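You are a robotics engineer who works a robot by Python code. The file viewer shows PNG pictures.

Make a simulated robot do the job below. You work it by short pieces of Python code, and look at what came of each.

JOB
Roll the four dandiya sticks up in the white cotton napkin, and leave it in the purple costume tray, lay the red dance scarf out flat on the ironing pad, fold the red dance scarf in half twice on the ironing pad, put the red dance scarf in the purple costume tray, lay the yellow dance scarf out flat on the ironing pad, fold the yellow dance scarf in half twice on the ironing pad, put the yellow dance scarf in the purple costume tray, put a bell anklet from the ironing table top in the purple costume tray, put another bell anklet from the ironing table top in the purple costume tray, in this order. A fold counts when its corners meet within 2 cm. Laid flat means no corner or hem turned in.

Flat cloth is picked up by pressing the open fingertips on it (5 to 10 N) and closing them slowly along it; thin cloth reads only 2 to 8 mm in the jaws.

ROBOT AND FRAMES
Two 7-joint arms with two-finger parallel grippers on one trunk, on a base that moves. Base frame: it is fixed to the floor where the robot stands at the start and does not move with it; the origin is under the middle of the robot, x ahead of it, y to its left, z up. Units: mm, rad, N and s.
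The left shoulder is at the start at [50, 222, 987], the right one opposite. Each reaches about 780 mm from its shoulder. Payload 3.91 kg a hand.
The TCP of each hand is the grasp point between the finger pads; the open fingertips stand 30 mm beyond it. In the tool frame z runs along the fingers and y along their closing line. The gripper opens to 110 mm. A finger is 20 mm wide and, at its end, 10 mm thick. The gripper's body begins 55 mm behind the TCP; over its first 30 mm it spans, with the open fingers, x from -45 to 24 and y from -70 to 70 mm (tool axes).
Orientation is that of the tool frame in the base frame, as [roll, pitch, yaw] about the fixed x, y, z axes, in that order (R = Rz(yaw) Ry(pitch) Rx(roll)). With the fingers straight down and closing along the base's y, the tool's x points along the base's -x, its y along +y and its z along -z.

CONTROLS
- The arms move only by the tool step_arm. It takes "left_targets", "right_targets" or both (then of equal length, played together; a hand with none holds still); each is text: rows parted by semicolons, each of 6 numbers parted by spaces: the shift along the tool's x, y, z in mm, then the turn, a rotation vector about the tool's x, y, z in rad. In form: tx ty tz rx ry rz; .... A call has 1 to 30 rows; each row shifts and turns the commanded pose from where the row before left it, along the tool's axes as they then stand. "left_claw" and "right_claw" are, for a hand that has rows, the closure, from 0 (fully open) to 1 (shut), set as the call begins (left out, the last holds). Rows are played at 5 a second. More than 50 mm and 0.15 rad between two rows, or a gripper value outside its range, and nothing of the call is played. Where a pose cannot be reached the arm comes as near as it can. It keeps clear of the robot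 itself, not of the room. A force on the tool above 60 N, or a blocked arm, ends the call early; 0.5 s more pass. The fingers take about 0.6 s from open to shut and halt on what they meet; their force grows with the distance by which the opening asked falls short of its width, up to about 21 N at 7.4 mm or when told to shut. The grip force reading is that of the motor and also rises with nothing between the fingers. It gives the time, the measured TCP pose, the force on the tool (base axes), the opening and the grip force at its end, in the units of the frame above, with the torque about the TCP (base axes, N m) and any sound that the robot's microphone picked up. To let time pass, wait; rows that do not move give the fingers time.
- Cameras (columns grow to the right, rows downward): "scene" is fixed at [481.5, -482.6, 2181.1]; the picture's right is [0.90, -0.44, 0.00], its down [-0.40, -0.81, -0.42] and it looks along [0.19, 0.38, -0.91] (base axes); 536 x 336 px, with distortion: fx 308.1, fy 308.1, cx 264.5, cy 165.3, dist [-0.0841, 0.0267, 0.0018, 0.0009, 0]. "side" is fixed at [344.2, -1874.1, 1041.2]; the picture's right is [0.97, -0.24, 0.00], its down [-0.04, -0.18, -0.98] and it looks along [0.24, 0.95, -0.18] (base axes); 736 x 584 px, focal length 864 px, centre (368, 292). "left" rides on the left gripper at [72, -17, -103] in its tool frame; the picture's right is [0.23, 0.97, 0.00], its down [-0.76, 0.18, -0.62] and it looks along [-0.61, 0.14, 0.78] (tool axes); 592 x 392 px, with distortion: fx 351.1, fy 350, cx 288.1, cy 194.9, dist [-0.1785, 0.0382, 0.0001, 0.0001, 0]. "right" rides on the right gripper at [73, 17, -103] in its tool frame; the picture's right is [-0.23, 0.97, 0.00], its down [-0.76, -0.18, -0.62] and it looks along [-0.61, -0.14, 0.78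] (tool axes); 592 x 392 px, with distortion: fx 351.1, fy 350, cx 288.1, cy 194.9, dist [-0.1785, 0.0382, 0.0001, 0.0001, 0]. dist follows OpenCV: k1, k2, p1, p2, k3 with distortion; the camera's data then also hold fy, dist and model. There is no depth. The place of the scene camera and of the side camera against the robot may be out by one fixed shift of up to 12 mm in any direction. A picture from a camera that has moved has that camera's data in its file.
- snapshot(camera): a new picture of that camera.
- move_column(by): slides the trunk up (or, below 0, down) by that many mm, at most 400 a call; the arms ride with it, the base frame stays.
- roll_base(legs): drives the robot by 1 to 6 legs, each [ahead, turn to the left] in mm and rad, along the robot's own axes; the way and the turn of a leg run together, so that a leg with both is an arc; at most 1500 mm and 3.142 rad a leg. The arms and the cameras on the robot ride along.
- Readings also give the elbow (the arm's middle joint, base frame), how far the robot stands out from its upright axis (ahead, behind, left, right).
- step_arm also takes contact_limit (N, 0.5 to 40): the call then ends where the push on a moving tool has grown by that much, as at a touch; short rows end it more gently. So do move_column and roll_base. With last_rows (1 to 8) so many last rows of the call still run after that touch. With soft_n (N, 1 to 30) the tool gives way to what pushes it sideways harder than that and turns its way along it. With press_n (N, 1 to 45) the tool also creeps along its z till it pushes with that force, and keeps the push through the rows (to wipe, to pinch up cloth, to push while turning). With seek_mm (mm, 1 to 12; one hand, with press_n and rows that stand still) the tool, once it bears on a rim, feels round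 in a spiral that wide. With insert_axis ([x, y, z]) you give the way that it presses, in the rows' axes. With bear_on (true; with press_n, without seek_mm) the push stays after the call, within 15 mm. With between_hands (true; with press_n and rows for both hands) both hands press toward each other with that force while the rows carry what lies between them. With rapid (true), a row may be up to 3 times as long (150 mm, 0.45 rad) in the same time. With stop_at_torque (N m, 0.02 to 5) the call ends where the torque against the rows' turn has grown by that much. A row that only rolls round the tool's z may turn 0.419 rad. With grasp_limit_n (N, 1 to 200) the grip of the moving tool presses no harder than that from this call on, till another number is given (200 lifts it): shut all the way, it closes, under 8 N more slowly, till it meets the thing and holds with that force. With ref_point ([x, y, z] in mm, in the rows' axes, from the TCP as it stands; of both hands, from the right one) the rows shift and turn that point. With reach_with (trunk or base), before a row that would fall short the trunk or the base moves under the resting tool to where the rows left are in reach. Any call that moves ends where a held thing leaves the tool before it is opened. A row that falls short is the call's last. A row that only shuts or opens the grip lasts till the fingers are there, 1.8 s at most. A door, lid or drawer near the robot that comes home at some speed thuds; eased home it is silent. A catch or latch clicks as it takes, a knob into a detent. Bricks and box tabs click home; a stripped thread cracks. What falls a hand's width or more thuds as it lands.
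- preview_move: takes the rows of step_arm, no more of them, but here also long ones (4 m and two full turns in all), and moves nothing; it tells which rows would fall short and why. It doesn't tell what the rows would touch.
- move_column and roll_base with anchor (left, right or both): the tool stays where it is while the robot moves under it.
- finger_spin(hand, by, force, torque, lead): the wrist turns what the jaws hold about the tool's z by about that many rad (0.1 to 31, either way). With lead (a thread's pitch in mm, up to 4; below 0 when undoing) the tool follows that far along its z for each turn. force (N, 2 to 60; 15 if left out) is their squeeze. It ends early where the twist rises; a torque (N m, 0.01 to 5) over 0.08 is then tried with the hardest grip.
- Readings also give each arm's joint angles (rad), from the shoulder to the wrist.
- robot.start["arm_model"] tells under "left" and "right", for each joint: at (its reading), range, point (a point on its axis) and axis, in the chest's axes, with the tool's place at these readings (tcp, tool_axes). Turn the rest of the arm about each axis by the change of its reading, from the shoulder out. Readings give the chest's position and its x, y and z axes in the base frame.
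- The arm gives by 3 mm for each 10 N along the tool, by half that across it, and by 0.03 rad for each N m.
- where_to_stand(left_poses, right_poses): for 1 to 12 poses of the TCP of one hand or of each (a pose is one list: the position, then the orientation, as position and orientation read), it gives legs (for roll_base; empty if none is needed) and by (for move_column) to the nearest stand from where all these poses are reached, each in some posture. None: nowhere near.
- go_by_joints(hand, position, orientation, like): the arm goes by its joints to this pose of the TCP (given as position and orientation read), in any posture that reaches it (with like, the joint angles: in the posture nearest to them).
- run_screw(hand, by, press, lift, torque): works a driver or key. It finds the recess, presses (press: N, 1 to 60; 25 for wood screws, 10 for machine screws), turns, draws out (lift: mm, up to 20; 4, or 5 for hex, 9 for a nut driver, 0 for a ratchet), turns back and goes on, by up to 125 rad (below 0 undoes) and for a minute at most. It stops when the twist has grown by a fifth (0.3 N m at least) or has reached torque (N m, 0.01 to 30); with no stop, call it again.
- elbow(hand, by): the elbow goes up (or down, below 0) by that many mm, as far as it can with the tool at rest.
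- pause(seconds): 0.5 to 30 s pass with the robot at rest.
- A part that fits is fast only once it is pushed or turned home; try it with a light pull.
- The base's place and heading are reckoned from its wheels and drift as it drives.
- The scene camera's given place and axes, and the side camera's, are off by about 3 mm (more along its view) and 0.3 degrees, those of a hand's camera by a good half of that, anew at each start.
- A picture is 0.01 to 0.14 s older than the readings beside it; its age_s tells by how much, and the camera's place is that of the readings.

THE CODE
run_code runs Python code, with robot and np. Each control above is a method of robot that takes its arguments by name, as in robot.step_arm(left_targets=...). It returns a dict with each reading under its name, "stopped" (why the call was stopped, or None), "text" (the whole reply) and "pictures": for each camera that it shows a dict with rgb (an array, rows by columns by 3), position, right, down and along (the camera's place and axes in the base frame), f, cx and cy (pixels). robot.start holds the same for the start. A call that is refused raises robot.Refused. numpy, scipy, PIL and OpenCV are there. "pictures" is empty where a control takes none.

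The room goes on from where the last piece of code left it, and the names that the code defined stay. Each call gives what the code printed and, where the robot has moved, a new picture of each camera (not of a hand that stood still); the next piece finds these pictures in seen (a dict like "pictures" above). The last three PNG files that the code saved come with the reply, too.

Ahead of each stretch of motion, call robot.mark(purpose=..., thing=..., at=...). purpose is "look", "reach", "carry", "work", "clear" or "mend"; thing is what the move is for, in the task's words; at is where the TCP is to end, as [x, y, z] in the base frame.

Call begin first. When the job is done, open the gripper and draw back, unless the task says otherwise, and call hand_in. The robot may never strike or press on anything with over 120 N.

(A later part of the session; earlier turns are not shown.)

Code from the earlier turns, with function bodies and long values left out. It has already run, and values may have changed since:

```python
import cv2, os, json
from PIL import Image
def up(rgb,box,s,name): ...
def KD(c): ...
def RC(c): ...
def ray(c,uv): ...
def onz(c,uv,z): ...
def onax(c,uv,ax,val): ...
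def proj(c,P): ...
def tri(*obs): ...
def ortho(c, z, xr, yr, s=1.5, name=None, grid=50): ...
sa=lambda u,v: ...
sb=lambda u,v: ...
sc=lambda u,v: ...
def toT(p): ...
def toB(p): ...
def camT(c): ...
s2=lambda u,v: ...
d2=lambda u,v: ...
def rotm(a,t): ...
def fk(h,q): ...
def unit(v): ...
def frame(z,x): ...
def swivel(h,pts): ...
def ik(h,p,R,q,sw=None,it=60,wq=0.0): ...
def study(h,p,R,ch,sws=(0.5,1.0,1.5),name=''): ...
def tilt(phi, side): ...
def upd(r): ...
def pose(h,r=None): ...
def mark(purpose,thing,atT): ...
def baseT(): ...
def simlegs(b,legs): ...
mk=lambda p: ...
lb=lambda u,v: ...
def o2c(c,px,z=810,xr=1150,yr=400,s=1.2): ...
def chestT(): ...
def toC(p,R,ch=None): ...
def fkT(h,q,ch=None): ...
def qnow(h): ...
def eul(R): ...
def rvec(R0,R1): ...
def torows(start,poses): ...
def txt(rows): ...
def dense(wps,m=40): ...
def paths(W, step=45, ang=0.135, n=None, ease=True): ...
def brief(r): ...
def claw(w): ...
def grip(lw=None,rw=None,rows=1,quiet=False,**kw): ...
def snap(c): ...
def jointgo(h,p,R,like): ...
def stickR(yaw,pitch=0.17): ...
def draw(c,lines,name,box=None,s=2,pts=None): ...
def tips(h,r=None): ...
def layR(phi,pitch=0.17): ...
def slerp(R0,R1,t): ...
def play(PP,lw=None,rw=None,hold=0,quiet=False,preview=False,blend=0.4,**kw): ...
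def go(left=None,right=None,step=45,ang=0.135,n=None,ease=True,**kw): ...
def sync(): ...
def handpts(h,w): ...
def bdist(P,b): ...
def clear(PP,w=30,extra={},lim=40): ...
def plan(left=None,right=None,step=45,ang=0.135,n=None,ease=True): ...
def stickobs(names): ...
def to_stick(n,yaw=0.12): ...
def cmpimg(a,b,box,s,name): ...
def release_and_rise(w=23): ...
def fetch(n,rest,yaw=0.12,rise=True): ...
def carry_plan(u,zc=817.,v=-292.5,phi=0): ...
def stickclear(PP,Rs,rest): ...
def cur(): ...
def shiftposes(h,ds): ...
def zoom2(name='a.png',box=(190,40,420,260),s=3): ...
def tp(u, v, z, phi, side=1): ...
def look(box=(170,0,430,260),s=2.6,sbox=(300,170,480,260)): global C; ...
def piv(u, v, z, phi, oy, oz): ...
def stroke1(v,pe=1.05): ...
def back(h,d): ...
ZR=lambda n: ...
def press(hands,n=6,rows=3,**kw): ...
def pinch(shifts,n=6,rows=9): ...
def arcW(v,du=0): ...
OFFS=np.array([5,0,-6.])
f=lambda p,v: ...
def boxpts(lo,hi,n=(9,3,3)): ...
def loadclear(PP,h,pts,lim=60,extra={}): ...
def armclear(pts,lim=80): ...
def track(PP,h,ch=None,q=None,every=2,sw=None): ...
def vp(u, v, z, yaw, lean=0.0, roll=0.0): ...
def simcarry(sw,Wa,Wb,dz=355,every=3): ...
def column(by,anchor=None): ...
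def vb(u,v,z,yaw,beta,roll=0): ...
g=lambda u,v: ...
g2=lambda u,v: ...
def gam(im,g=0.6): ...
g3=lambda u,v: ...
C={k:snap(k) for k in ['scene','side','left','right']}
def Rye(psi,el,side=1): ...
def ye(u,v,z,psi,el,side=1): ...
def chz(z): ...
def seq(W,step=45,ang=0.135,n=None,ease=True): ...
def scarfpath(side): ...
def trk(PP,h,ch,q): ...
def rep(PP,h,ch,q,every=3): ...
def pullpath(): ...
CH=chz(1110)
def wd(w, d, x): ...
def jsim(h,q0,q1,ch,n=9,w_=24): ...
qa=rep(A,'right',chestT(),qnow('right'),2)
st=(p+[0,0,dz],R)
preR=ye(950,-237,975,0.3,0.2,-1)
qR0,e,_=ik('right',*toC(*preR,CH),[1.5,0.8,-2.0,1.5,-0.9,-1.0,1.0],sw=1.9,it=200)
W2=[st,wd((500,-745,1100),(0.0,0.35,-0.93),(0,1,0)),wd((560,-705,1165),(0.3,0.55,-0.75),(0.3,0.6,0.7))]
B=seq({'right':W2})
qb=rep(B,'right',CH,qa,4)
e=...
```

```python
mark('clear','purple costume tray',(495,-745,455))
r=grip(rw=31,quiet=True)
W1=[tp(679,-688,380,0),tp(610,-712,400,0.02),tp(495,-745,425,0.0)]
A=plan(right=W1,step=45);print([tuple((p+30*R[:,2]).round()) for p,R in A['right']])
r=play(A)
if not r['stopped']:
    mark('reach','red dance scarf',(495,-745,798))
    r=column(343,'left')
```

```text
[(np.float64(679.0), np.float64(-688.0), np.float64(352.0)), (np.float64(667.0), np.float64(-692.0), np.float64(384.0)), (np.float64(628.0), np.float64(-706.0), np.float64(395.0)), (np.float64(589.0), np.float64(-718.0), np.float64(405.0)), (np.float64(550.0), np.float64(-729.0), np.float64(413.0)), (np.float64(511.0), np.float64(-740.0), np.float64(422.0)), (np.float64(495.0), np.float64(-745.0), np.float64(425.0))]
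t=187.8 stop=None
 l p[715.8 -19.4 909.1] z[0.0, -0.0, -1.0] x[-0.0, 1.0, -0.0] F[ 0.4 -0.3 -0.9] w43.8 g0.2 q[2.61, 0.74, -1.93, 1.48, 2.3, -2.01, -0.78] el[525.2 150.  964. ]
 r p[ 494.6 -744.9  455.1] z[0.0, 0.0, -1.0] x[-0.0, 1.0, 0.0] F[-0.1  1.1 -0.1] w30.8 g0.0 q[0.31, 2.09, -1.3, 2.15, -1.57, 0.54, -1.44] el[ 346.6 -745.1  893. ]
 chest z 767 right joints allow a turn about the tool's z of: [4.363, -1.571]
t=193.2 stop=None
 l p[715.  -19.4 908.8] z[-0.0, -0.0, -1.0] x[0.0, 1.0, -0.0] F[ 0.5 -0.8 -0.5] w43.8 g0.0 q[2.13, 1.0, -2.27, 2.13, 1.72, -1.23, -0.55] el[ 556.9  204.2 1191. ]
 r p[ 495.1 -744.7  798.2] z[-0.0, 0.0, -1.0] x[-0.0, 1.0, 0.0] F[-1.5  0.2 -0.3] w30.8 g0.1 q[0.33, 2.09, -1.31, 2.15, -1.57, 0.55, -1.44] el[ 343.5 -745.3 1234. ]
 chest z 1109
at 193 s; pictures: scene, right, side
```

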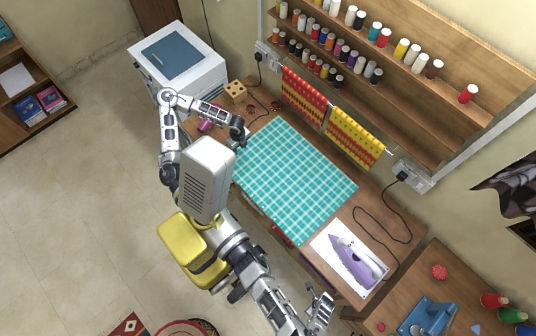

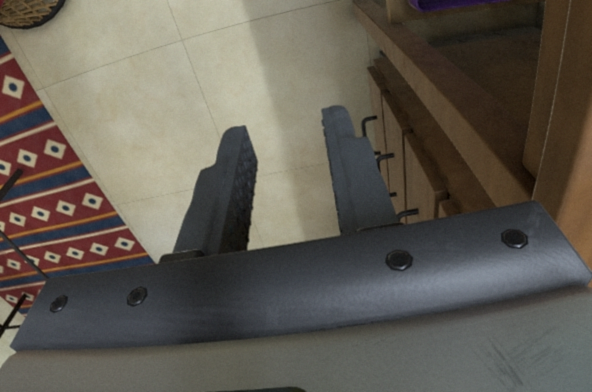

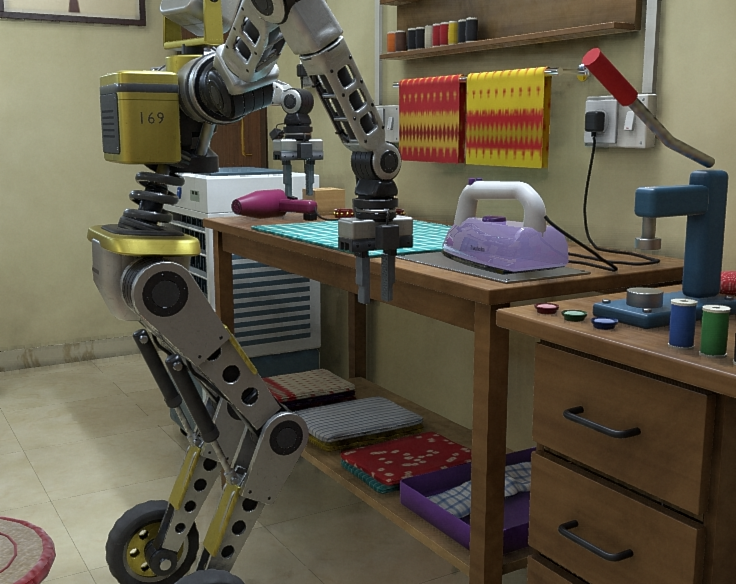

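```python
CH=chestT()
preL=ye(950,22,975,0,0.2)
PP=plan(left=[ye(820,5,915,0,-0.8),preL],right=[wd((500,-745,1100),(0.0,0.35,-0.93),(0,1,0)),wd((560,-705,1165),(0.3,0.55,-0.75),(0.3,0.6,0.7))],ang=0.14)
clear(PP,31)
mark('reach','red dance scarf',(1012,22,970))
r=play(PP,lw=31,rw=31)
Hp=ye(880,-240,1120,0.4,-0.15,-1)
qH,e,_=ik('right',*toC(*Hp),[1.5,0.8,-2.0,1.5,0,-1.0,0.0],sw=1.9,it=200)
jsim('right',qnow('right'),qH,chestT(),n=7)
CL1=snap('left')
```

```text
left 14 rows, near: {}
right 14 rows, near: {}
hands apart 554.0
t=196.5 stop=None
 l p[920.2  22.6 970.5] z[0.98, 0.01, 0.2] x[-0.01, 1.0, 0.0] F[-1.4 -0.7  0.5] w30.8 g0.2 q[1.48, 1.02, -2.07, 1.85, -0.77, -1.17, 0.71] el[ 572.4  207.  1084. ]
 r p[ 618.3 -598.8 1019.5] z[0.3, 0.56, -0.77] x[0.35, 0.68, 0.64] F[-1.8  0.   0. ] w30.8 g0.0 q[0.64, 2.25, -0.82, 2.24, -0.44, 0.92, -1.35] el[ 287.1 -717.1 1258. ]
 chest z 1109 left joints allow a turn about the tool's z of: [3.84, -2.443] | right joints allow a turn about the tool's z of: [4.887, -2.094]
0.0 [ 627. -581.  996.] [ 0.3  0.6 -0.8] el [ 287. -717. 1258.] wr [ 560. -705. 1165.] {} (69, 'ironh')
0.17 [ 719. -543. 1030.] [ 0.6  0.7 -0.4] el [ 314. -759. 1180.] wr [ 590. -696. 1122.] {} (47, 'ironh')
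0.33 [ 795. -503. 1070.] [ 0.7  0.7 -0.1] el [ 376. -776. 1120.] wr [ 637. -654. 1097.] {} (39, 'ironh')
0.5 [ 851. -445. 1102.] [0.8 0.6 0. ] el [ 458. -767. 1093.] wr [ 681. -584. 1098.] {} (75, 'ironh')
0.67 [ 884. -368. 1120.] [0.8 0.6 0. ] el [ 541. -733. 1103.] wr [ 706. -497. 1117.] {} (120, 'ironh')
0.83 [ 891. -291. 1124.] [ 0.8  0.5 -0.1] el [ 605. -677. 1147.] wr [ 704. -406. 1140.] {} (138, 'rail')
1.0 [ 880. -240. 1120.] [ 0.9  0.4 -0.1] el [ 637. -605. 1210.] wr [ 680. -325. 1153.] {} (149, 'rail')
at 196 s; pictures: scene, right, left, side
```

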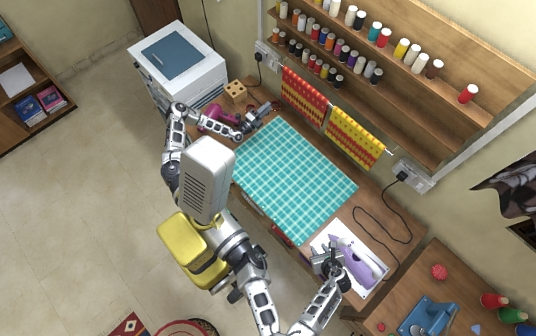

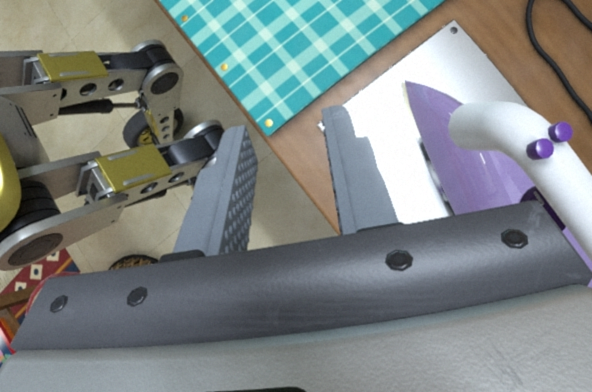

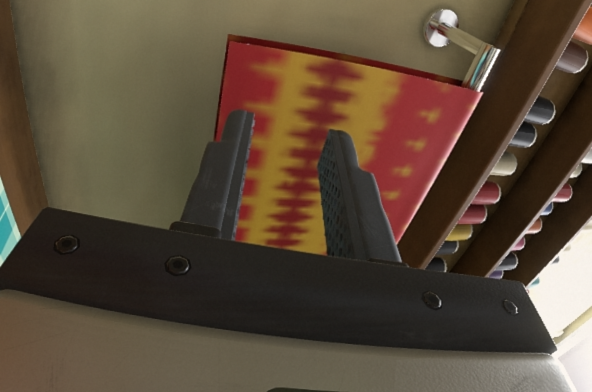

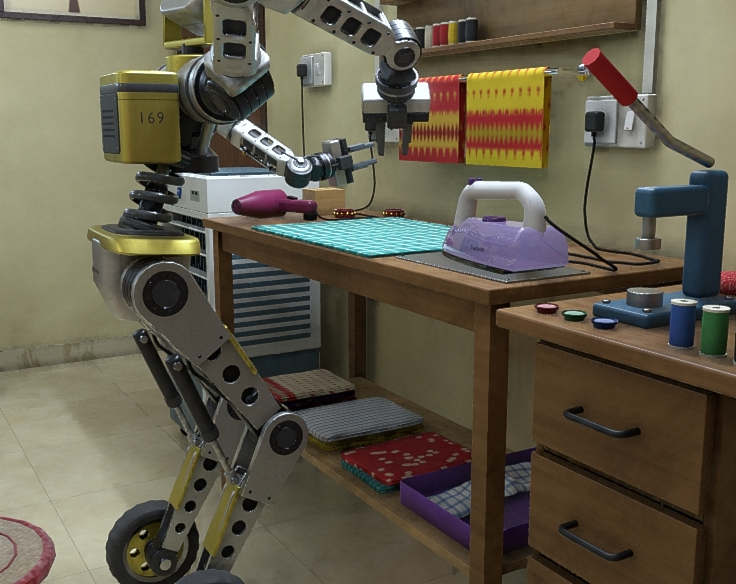

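```python
mark('reach','red dance scarf',(1012,-218,970))
r=jointgo('right',*Hp,qH);sync()
CR0=snap('right');CL1=snap('left');SD=snap('side')
def orthoU(c,u,vr,zr,s=3,name=None,grid=20):
    vs=np.arange(vr[1],vr[0],-1/s);zs=np.arange(zr[1],zr[0],-1/s)
    Z_,V_=np.meshgrid(zs,vs,indexing='ij')
    uv=proj(c,np.stack([np.full(V_.size,u),V_.ravel(),Z_.ravel()],1)).reshape(V_.shape+(2,)).astype(np.float32)
    im=cv2.remap(c['rgb'],uv[...,0],uv[...,1],cv2.INTER_CUBIC)
    if grid:
        for z in np.arange(np.ceil(zr[0]/grid)*grid,zr[1],grid):
            r_=int((zr[1]-z)*s);cv2.line(im,(0,r_),(10,r_),(255,255,255),1);cv2.putText(im,str(int(z)),(10,r_+4),0,0.35,(255,255,255),1)
        for v in np.arange(np.ceil(vr[0]/grid)*grid,vr[1],grid):
            q=int((vr[1]-v)*s);cv2.line(im,(q,0),(q,10),(255,255,255),1);cv2.putText(im,str(int(v)),(q-12,22),0,0.35,(255,255,255),1)
    if name:Image.fromarray(im).save(name)
    return im
up(CL1['rgb'],(200,20,300,140),8,'a.png');up(SD['rgb'],(390,60,560,180),6,'b.png')
```

```text
t=200.4 stop=None
 l p[920.1  22.2 970. ] z[0.98, 0.01, 0.2] x[-0.01, 1.0, 0.0] F[-0.9 -1.3  0.6] w30.8 g0.0 q[1.47, 1.02, -2.07, 1.85, -0.77, -1.17, 0.71] el[ 572.1  206.  1083. ]
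 r p[ 852.9 -251.5 1124.2] z[0.91, 0.39, -0.15] x[0.39, -0.92, 0.0] F[-2.  -2.2  2.2] w30.8 g0.0 q[1.97, 0.48, -1.83, 2.07, 0.32, -1.06, 0.17] el[ 637.4 -605.  1210. ]
 chest z 1110
at 200 s; pictures: scene, right, side, a.png, b.png
```

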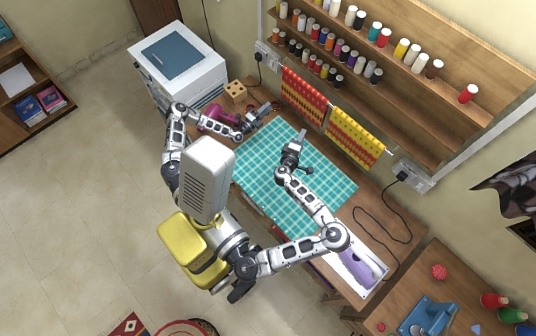

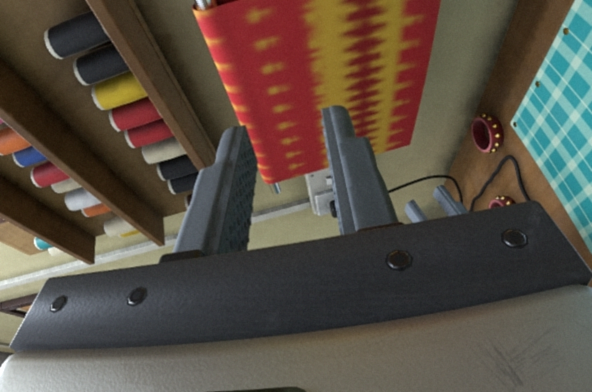

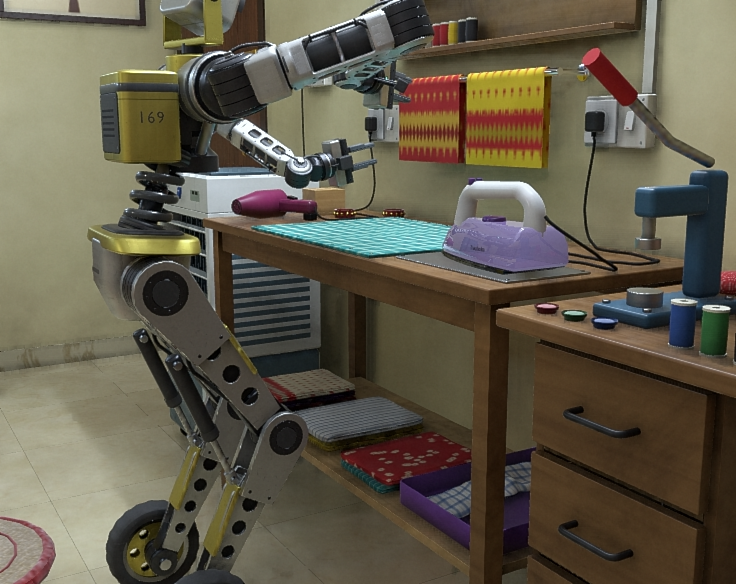

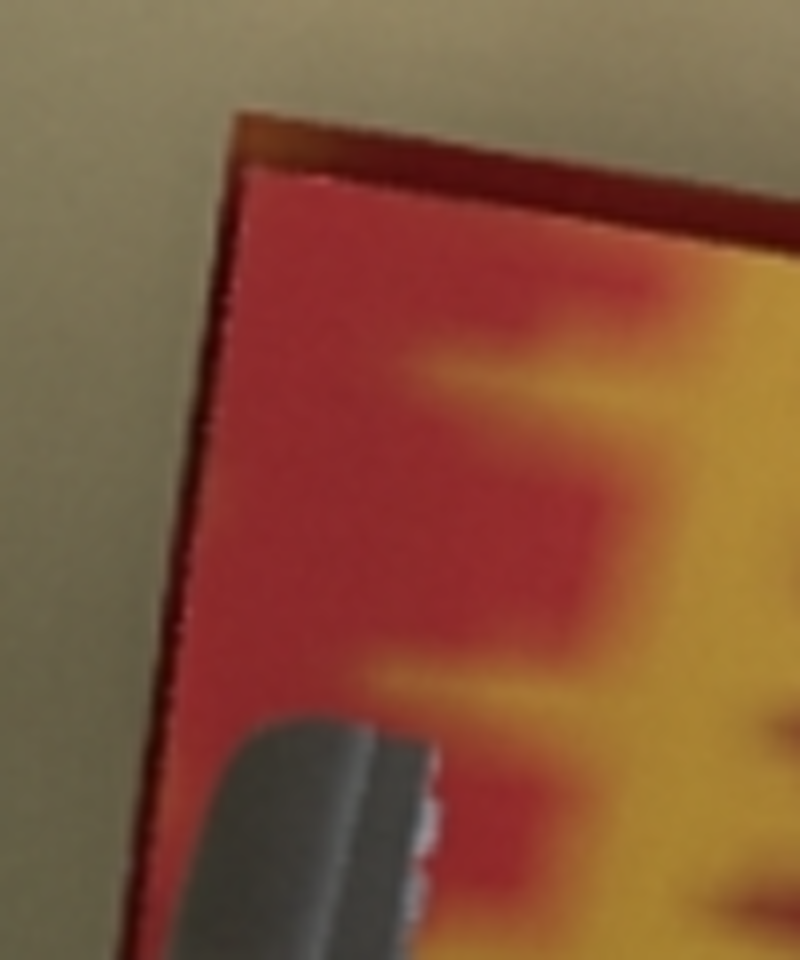

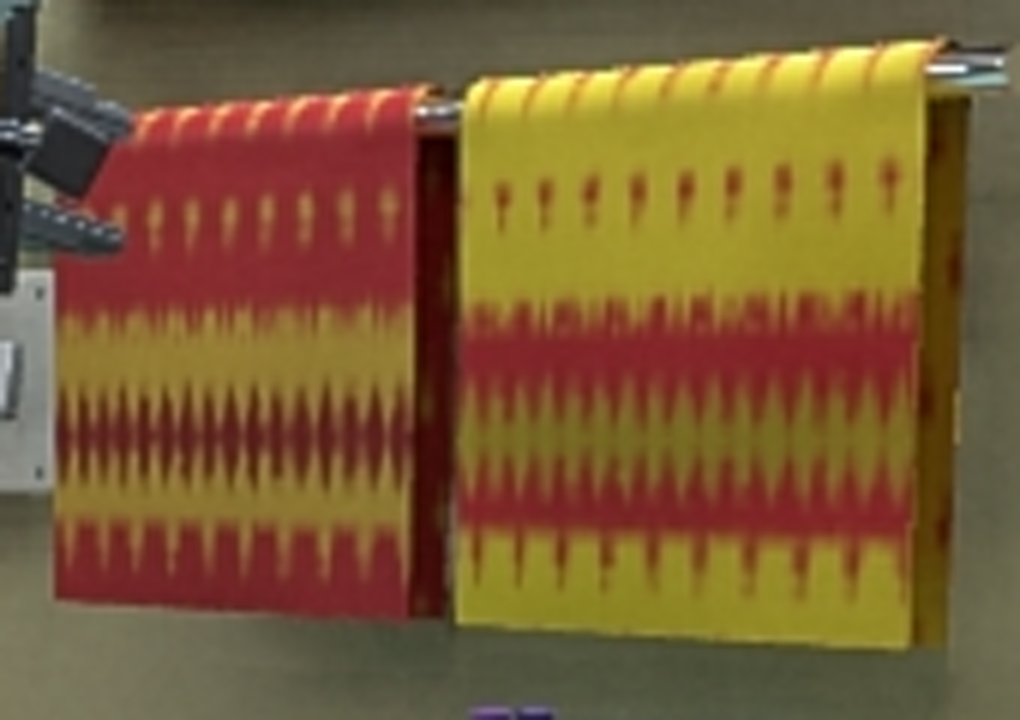

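```python
preR=ye(965,-233,965,0.3,0.22,-1)
PP=plan(right=[preR]);rep(PP,'right',chestT(),qnow('right'),3)
r=play(PP)
CR1=snap('right')
up(CR0['rgb'],(390,120,440,170),12,'a.png')
up(gam(CR1['rgb'],0.8),(230,0,430,200),5,'b.png')
```

```text
r 0 [ 891. -239. 1100.] [1.89, 0.46, -1.86, 2.04, 0.17, -1.09, 0.23] e0 el [ 647. -600. 1190.] wr [ 689. -322. 1122.] {}
r 3 [ 942. -235. 1008.] [1.54, 0.33, -1.97, 1.73, -0.42, -1.17, 0.49] e0 el [ 672. -564. 1094.] wr [ 735. -306.  982.] {}
r 5 [ 965. -233.  965.] [1.4, 0.24, -2.0, 1.49, -0.63, -1.2, 0.64] e0 el [ 673. -537. 1052.] wr [ 760. -297.  917.] {'ironh': 48}
t=202.7 stop=None
 l p[920.1  22.1 970.2] z[0.98, 0.01, 0.2] x[-0.01, 1.0, 0.0] F[-0.7 -1.4  0.9] w30.8 g0.0 q[1.48, 1.02, -2.07, 1.85, -0.77, -1.16, 0.71] el[ 572.4  207.  1083. ]
 r p[ 936.6 -242.1  959.2] z[0.93, 0.28, 0.22] x[0.29, -0.96, 0.0] F[-1.7 -2.3  3. ] w30.8 g0.1 q[1.41, 0.23, -2.0, 1.5, -0.62, -1.21, 0.63] el[ 673.7 -535.4 1053. ]
 chest z 1109 right joints allow a turn about the tool's z of: [3.491, -4.014]
at 203 s; pictures: scene, right, side, a.png, b.png
```

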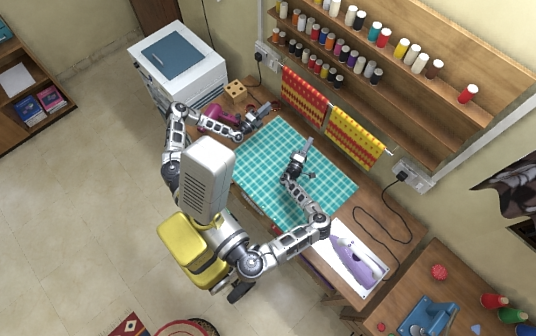

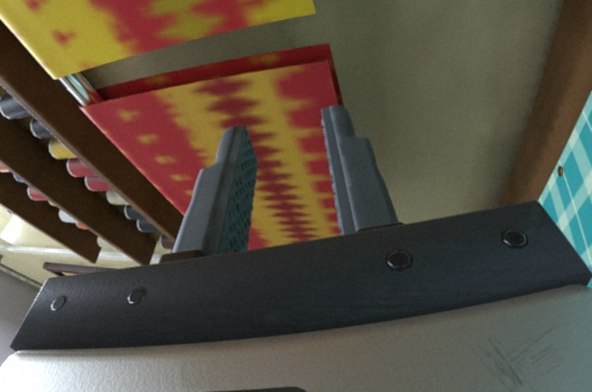

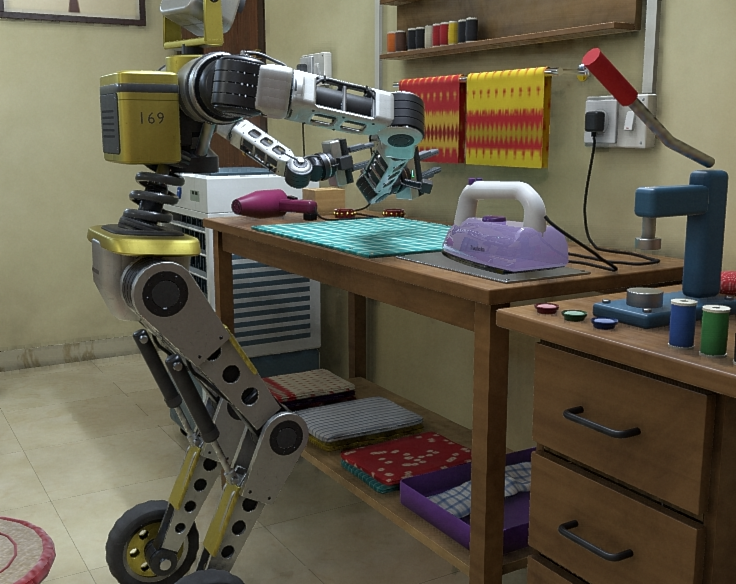

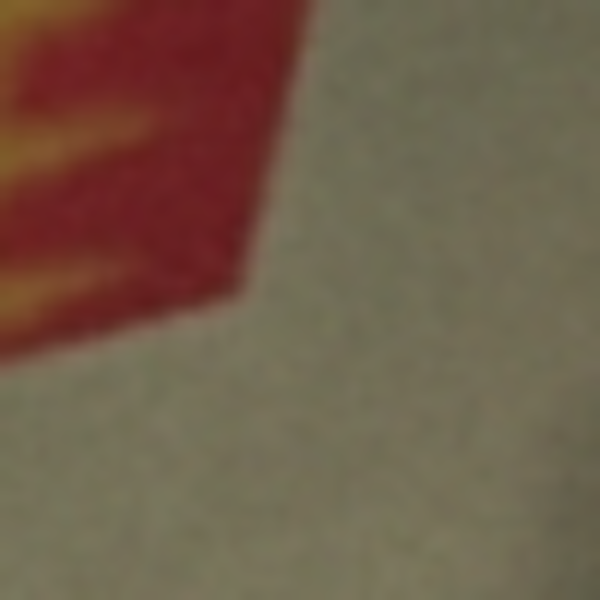

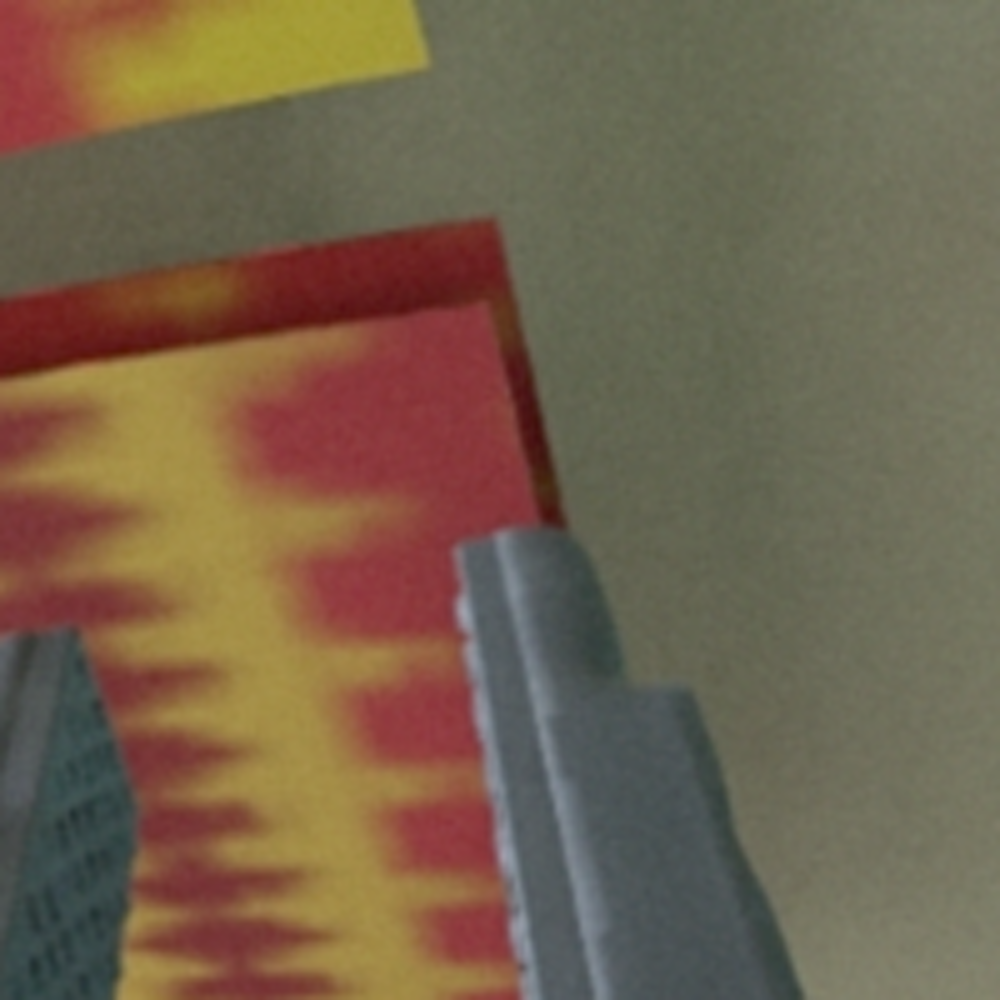

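```python
def px(o,s,xy): return (o[0]+xy[0]/s-0.5,o[1]+xy[1]/s-0.5)
SDo=dict(SD);SDo['position']=np.array(SD['position'])+OFFS
fl=px((200,20),8,(243,168));bl=px((200,20),8,(236,113));flr=px((390,120),12,(243,293))
fr=px((230,0),5,(489,302));br=px((230,0),5,(497,218));yl=px((230,0),5,(429,66))
sfl=px((390,60),6,(55,599));sfr=px((390,60),6,(409,619));sbr=px((390,60),6,(446,618));syl=px((390,60),6,(456,624));syr=px((390,60),6,(911,648));sybr=px((390,60),6,(947,647))
print('FL',tri((CL1,fl),(CR0,flr)),tri((CL1,fl),(SDo,sfl)))
print('FR',tri((CR1,fr),(SDo,sfr)),'BR',tri((CR1,br),(SDo,sbr)),'YL',tri((CR1,yl),(SDo,syl)))
for u in(1028,1032,1036): print(u,onax(CL1,fl,0,u),onax(CR1,fr,0,u))
for u in(1044,1048,1052): print(u,onax(CL1,bl,0,u),onax(CR1,br,0,u))
print(CL1['position'],CR1['position'])
```

```text
FL (array([1035.1,   37.2,  955. ]), [1.4, 1.4]) (array([1036.5,   36.5,  956.1]), [2.2, 2.2])
FR (array([1040.7, -216.8,  957.6]), [0.1, 0.1]) BR (array([1058.9, -216.6,  957.7]), [0.0, 0.0]) YL (array([1039.7, -248.8,  957. ]), [0.3, 0.3])
1028 [1028.    38.6  953. ] [1028.  -225.7  954.8]
1032 [1032.    37.5  953.4] [1032.  -223.   955.6]
1036 [1036.    36.5  953.8] [1036.  -220.2  956.5]
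1044 [1044.    38.5  953.5] [1044.  -226.1  954.8]
1048 [1048.    37.5  953.9] [1048.  -223.5  955.6]
1052 [1052.    36.5  954.2] [1052.  -221.   956.4]
[822.8  94.  932.6] [ 864.2 -339.3  920.4]
at 203 s; pictures: none, as the robot has not moved
```

```python
def apexpose(P,psi,al,side,w=31):
    R=Rye(psi,al,side);n=np.array([np.sin(al)*np.cos(psi),np.sin(al)*np.sin(psi),-np.cos(al)])
    return (np.array(P,float)-n*w/2-R[:,2]*30,R)
HL=np.array([1035.5,26,954.5]);HR=np.array([1037.5,-208,956.5])
def ap(H,a,h,psi,al,side): return apexpose(H+[a,a*np.tan(psi),h],psi,al,side)
PP=plan(left=[ap(HL,-13,-11,0,0.39,1)],right=[ap(HR,-13,-11,0.3,0.39,-1)],step=25)
clear(PP,31);rep(PP,'right',chestT(),qnow('right'),9);rep(PP,'left',chestT(),qnow('left'),9)
r=play(PP)
CL2=snap('left');CR2=snap('right');SD=snap('side')
a=cv2.resize(np.ascontiguousarray(gam(CL2['rgb'],0.8)[30:190,200:380]),None,fx=4,fy=4,interpolation=cv2.INTER_CUBIC)
b=cv2.resize(np.ascontiguousarray(gam(CR2['rgb'],0.8)[30:190,200:380]),None,fx=4,fy=4,interpolation=cv2.INTER_CUBIC)
Image.fromarray(np.hstack([a,b])).save('a.png');up(SD['rgb'],(370,120,490,200),8,'b.png')
```

```text
left 4 rows, near: {'dryerh': (23, 2), 'table': (9, 3)}
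right 4 rows, near: {'table': (11, 3)}
hands apart 173.0
r 0 [ 976. -229.  964.] [1.39, 0.2, -2.01, 1.4, -0.67, -1.19, 0.69] e0 el [ 675. -525. 1047.] wr [ 773. -292.  908.] {'table': 45}
r 3 [1019. -214.  960.] [1.3, 0.02, -2.03, 0.98, -0.84, -1.13, 0.92] e0 el [ 672. -472. 1021.] wr [ 824. -274.  876.] {'table': 13}
l 0 [964.  23. 972.] [1.45, 0.97, -2.06, 1.76, -0.81, -1.18, 0.77] e0 el [ 583.  197. 1077.] wr [750.  22. 919.] {}
l 3 [1017.   26.  958.] [1.34, 0.76, -2.04, 1.36, -0.96, -1.21, 1.01] e0 el [ 621.  154. 1048.] wr [813.  26. 874.] {'table': 11, 'dryerh': 24}
t=204.0 stop=None
 l p[988.7  26.1 946.5] z[0.92, -0.0, 0.38] x[0.0, 1.0, -0.0] F[-1.  -0.5  0. ] w30.8 g0.2 q[1.34, 0.76, -2.04, 1.35, -0.96, -1.21, 1.02] el[ 621.3  153.9 1048. ]
 r p[ 992.2 -222.9  948.4] z[0.89, 0.27, 0.38] x[0.29, -0.96, -0.0] F[-3.2 -2.4  3.9] w30.8 g0.0 q[1.29, 0.02, -2.01, 0.98, -0.85, -1.13, 0.91] el[ 671.3 -473.1 1020. ]
 chest z 1109 left joints allow a turn about the tool's z of: [4.189, -2.094] | right joints allow a turn about the tool's z of: [2.269, -4.189]
at 204 s; pictures: scene, right, left, side, a.png, b.png
```

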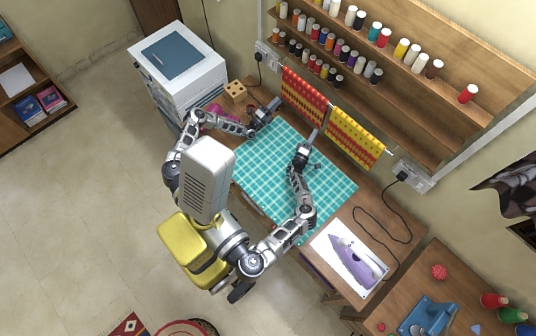

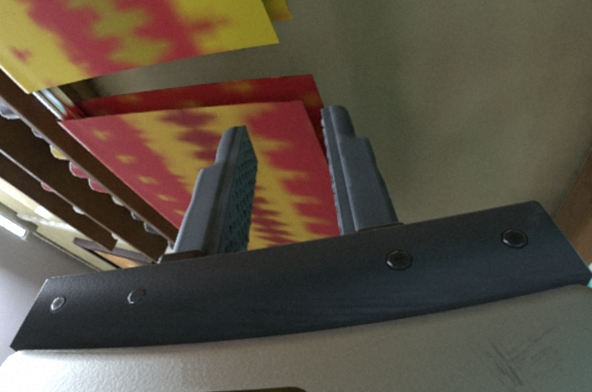

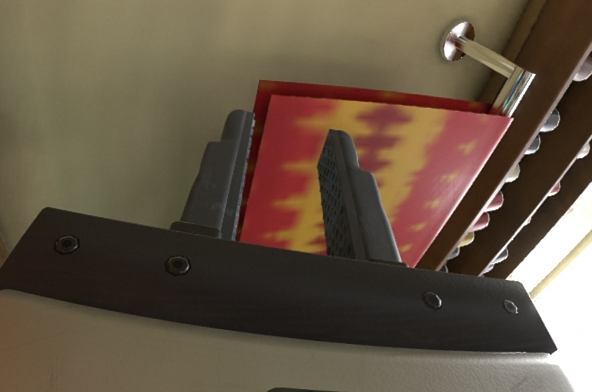

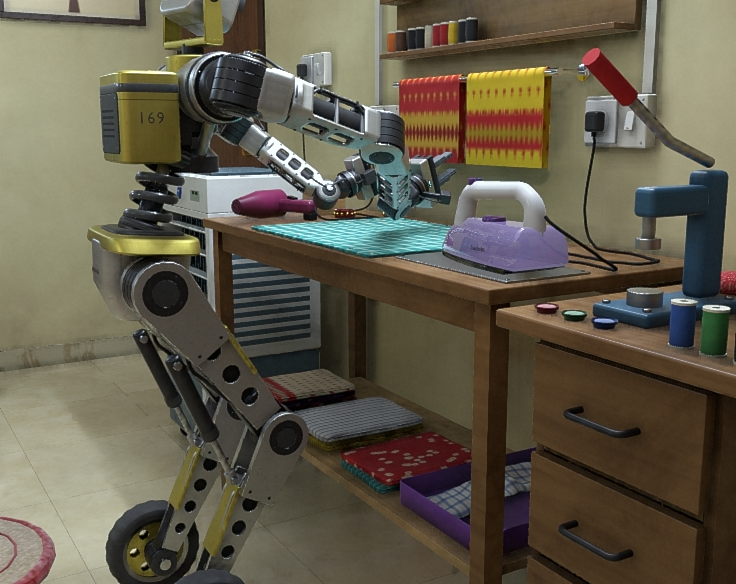

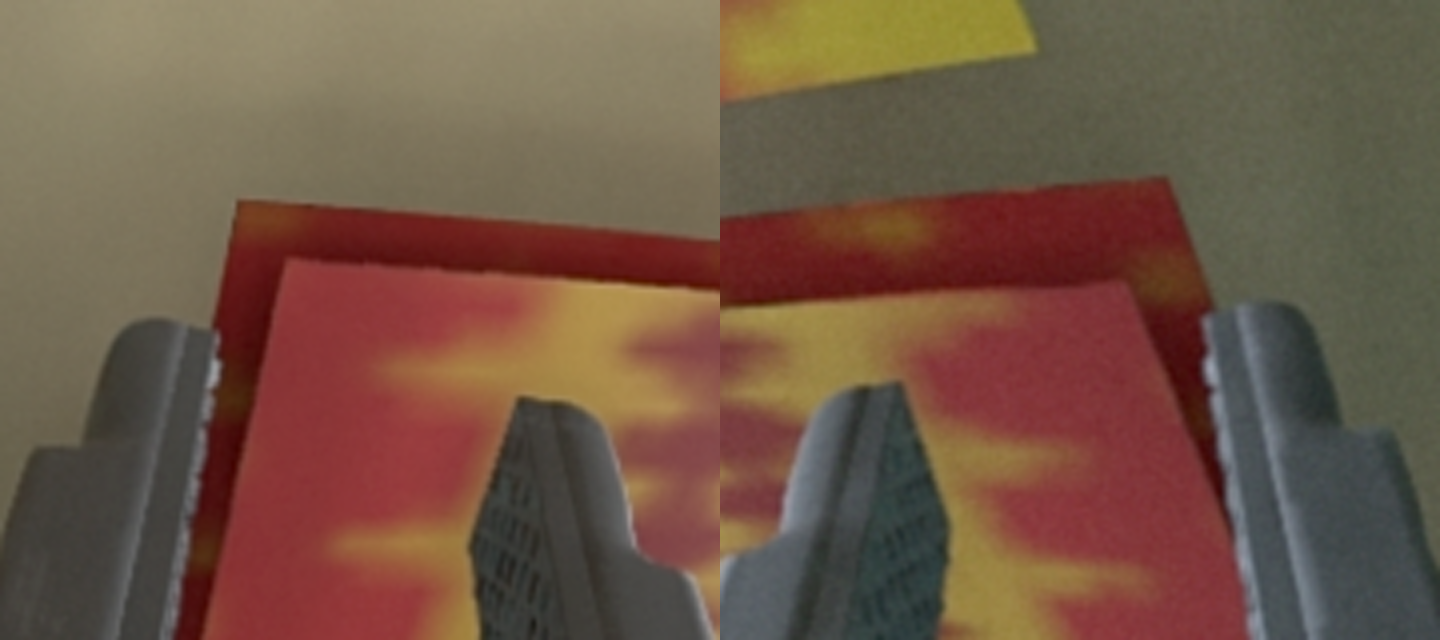

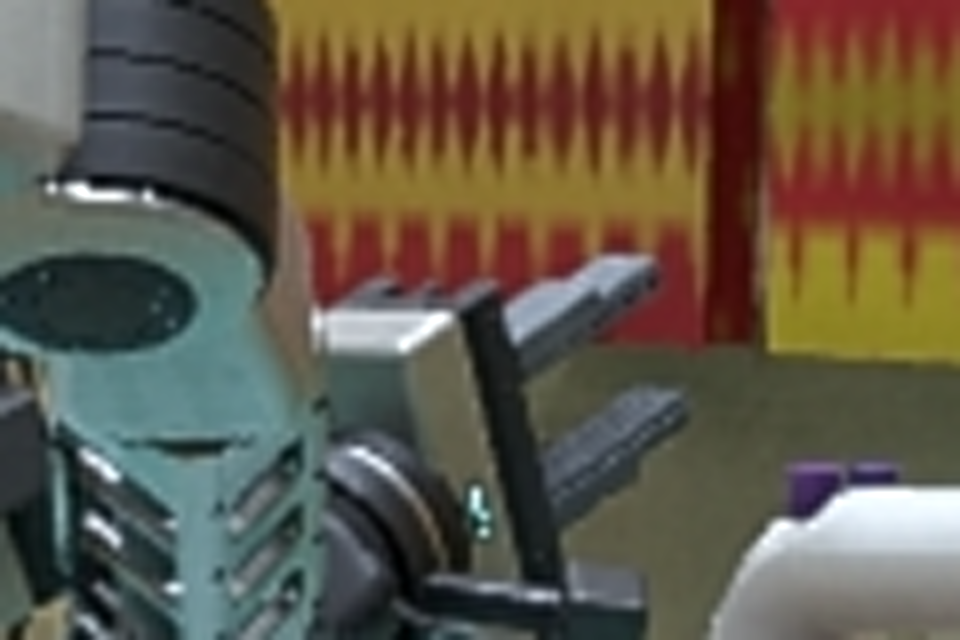

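```python
fl2=px((200,30),4,(286,258));bl2=px((200,30),4,(237,200));fr2=px((200,30),4,(1127-720,281));br2=px((200,30),4,(1167-720,177));yl2=px((200,30),4,(1037-720,51))
print('FL',tri((CL1,fl),(CL2,fl2)),tri((CL1,fl),(CL2,fl2),(CR0,flr)),'BL',tri((CL1,bl),(CL2,bl2)))
print('FR',tri((CR1,fr),(CR2,fr2)),'BR',tri((CR1,br),(CR2,br2)),'YL',tri((CR1,yl),(CR2,yl2)))
for u in(1030,1034,1038,1042): print(u,onax(CL2,fl2,0,u),onax(CR2,fr2,0,u))
for u in(1048,1052,1056,1060): print(u,onax(CL2,bl2,0,u),onax(CR2,br2,0,u))
# finger tips as predicted vs seen
for h,c in(('left',CL2),('right',CR2)):
    print(h,[( (proj(c,t)[0]+0.5-[200,30])*4).round().tolist() for t in tips(h)],np.array(tips(h)).round(1).tolist())
print([((proj(SDo,t)[0]+0.5-[370,120])*8).round().tolist() for t in tips('right')])
```

```text
FL (array([1037.1,   36.6,  954.1]), [0.4, 0.4]) (array([1035.7,   37.4,  954.6]), [1.1, 0.9, 1.8]) BL (array([1055.8,   35.7,  954.7]), [0.2, 0.2])
FR (array([1034.3, -221.3,  956.1]), [0.0, 0.0]) BR (array([1053. , -220.4,  956.6]), [0.0, 0.0]) YL (array([1036. , -250.3,  956.5]), [0.2, 0.2])
1030 [1030.    40.2  951. ] [1030.  -225.2  953.6]
1034 [1034.    38.4  952.8] [1034.  -221.6  955.9]
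1038 [1038.    36.5  954.7] [1038.  -217.9  958.2]
1042 [1042.    34.7  956.5] [1042.  -214.3  960.6]
1048 [1048.    39.1  951.5] [1048.  -224.3  954.1]
1052 [1052.    37.4  953.2] [1052.  -221.2  956.1]
1056 [1056.    35.8  954.8] [1056.  -218.1  958.1]
1060 [1060.    34.2  956.5] [1060.  -215.   960.1]
left [[204.0, 487.0], [473.0, 539.0], [237.0, 325.0], [525.0, 386.0]] [[1022.3, 16.0, 943.7], [1010.6, 16.1, 972.2], [1022.4, 36.0, 943.7], [1010.7, 36.1, 972.1]]
right [[244.0, 530.0], [513.0, 477.0], [193.0, 377.0], [481.0, 315.0]] [[1010.3, -206.9, 974.0], [1021.3, -203.4, 945.5], [1016.1, -226.0, 973.9], [1027.2, -222.5, 945.4]]
[[603.0, 290.0], [625.0, 387.0], [658.0, 292.0], [679.0, 389.0]]
at 204 s; pictures: none, as the robot has not moved
```

```python
HL=np.array([1036.5,26.5,955.3]);HR=np.array([1035,-210.5,956.3])
st_=[(0,-4,0.43),(9,2,0.47),(17,8,0.5),(18,12,0.5)]
PP=plan(left=[ap(HL,a,h,0,al,1) for a,h,al in st_],right=[ap(HR,a,h,0.3,al,-1) for a,h,al in st_],step=8)
clear(PP,31)
r=play(PP)
def two(box=(200,30,380,190),s=4,name='a.png',g=0.8):
    global C
    C={k:snap(k) for k in('left','right','side','scene')}
    cmpimg(gam(C['left']['rgb'],g),gam(C['right']['rgb'],g),box,s,name)
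two();up(C['side']['rgb'],(370,120,490,200),8,'b.png')
```

```text
left 6 rows, near: {'table': (5, 3), 'dryerh': (37, 0)}
right 6 rows, near: {'table': (6, 3)}
hands apart 165.0
t=206.0 stop=None
 l p[1020.9   25.9  965.9] z[0.88, -0.0, 0.48] x[0.0, 1.0, -0.0] F[-0.  -0.8 -1.5] w30.8 g0.0 q[1.32, 0.65, -2.0, 1.12, -1.02, -1.22, 1.13] el[ 639.3  126.6 1039. ]
 r p[1020.3 -215.5  967.4] z[0.84, 0.26, 0.48] x[0.29, -0.96, 0.0] F[-3.4 -1.2  3. ] w30.8 g0.0 q[1.26, -0.13, -2.02, 0.63, -0.96, -1.09, 1.1] el[ 663.7 -428.2 1010. ]
 chest z 1109 left joints allow a turn about the tool's z of: [4.189, -1.92] | right joints allow a turn about the tool's z of: [1.92, -4.189]
at 206 s; pictures: scene, right, left, side, a.png, b.png
```

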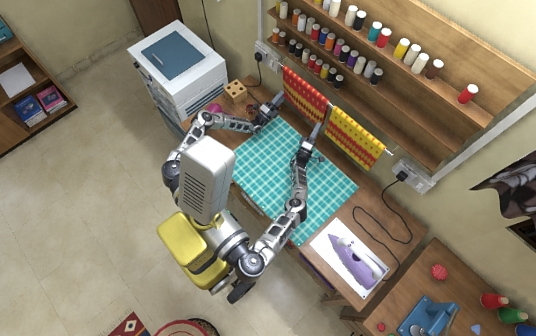

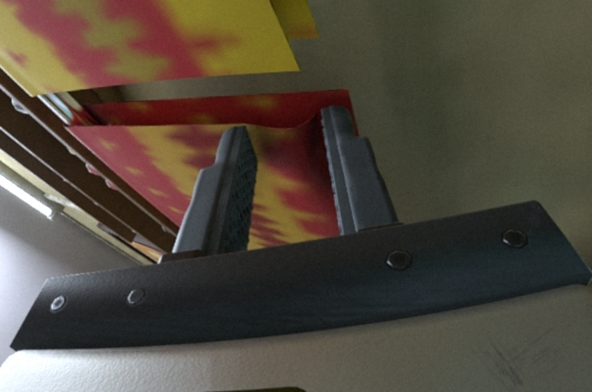

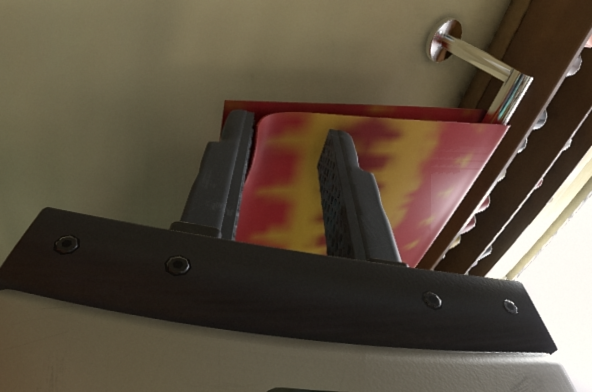

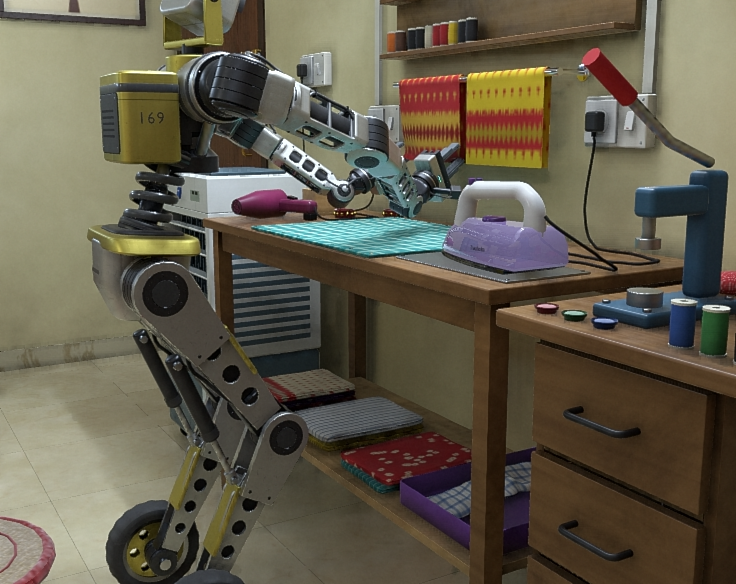

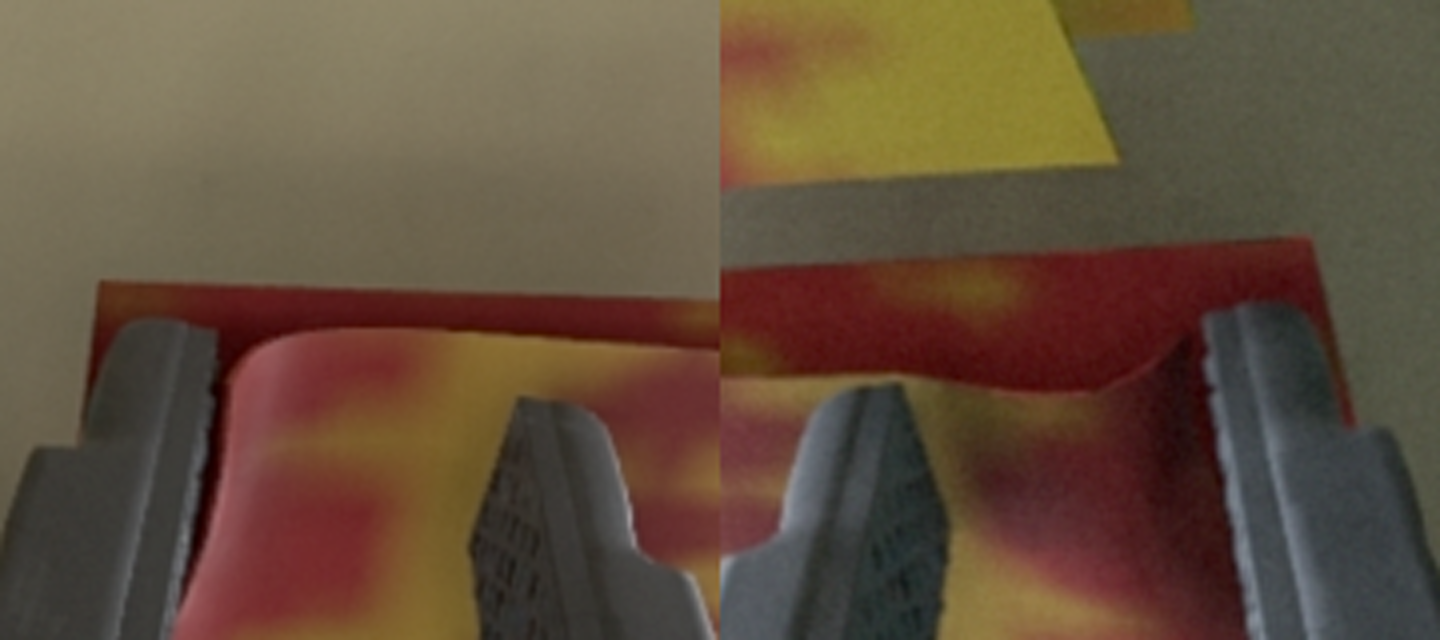

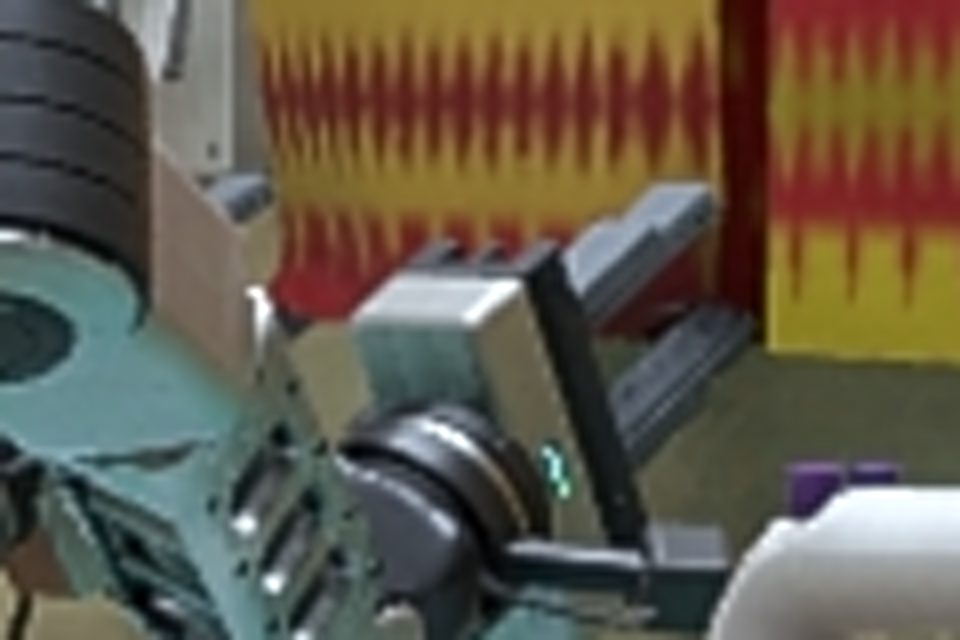

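```python
mark('mend','red dance scarf',(1018,-215,965))
r=go(right=[apexpose(HR+[17,17*np.tan(0.3),4.5],0.3,0.5,-1,w=44)],step=4,rw=44,hold=1)
two();up(C['side']['rgb'],(370,120,490,200),8,'b.png')
```

```text
t=206.7 stop=None
 l p[1020.8   26.   965.9] z[0.88, -0.0, 0.48] x[0.0, 1.0, -0.0] F[ 0.2 -0.9 -1.5] w30.8 g0.0 q[1.32, 0.65, -2.0, 1.12, -1.02, -1.22, 1.13] el[ 639.3  126.6 1039. ]
 r p[1016.6 -216.3  965.5] z[0.84, 0.26, 0.48] x[0.29, -0.96, 0.0] F[-1.4 -2.2  2.4] w43.8 g0.1 q[1.26, -0.11, -2.02, 0.66, -0.96, -1.1, 1.08] el[ 664.5 -432.6 1010. ]
 chest z 1109 right joints allow a turn about the tool's z of: [1.92, -4.189]
at 207 s; pictures: scene, right, side, a.png, b.png
```

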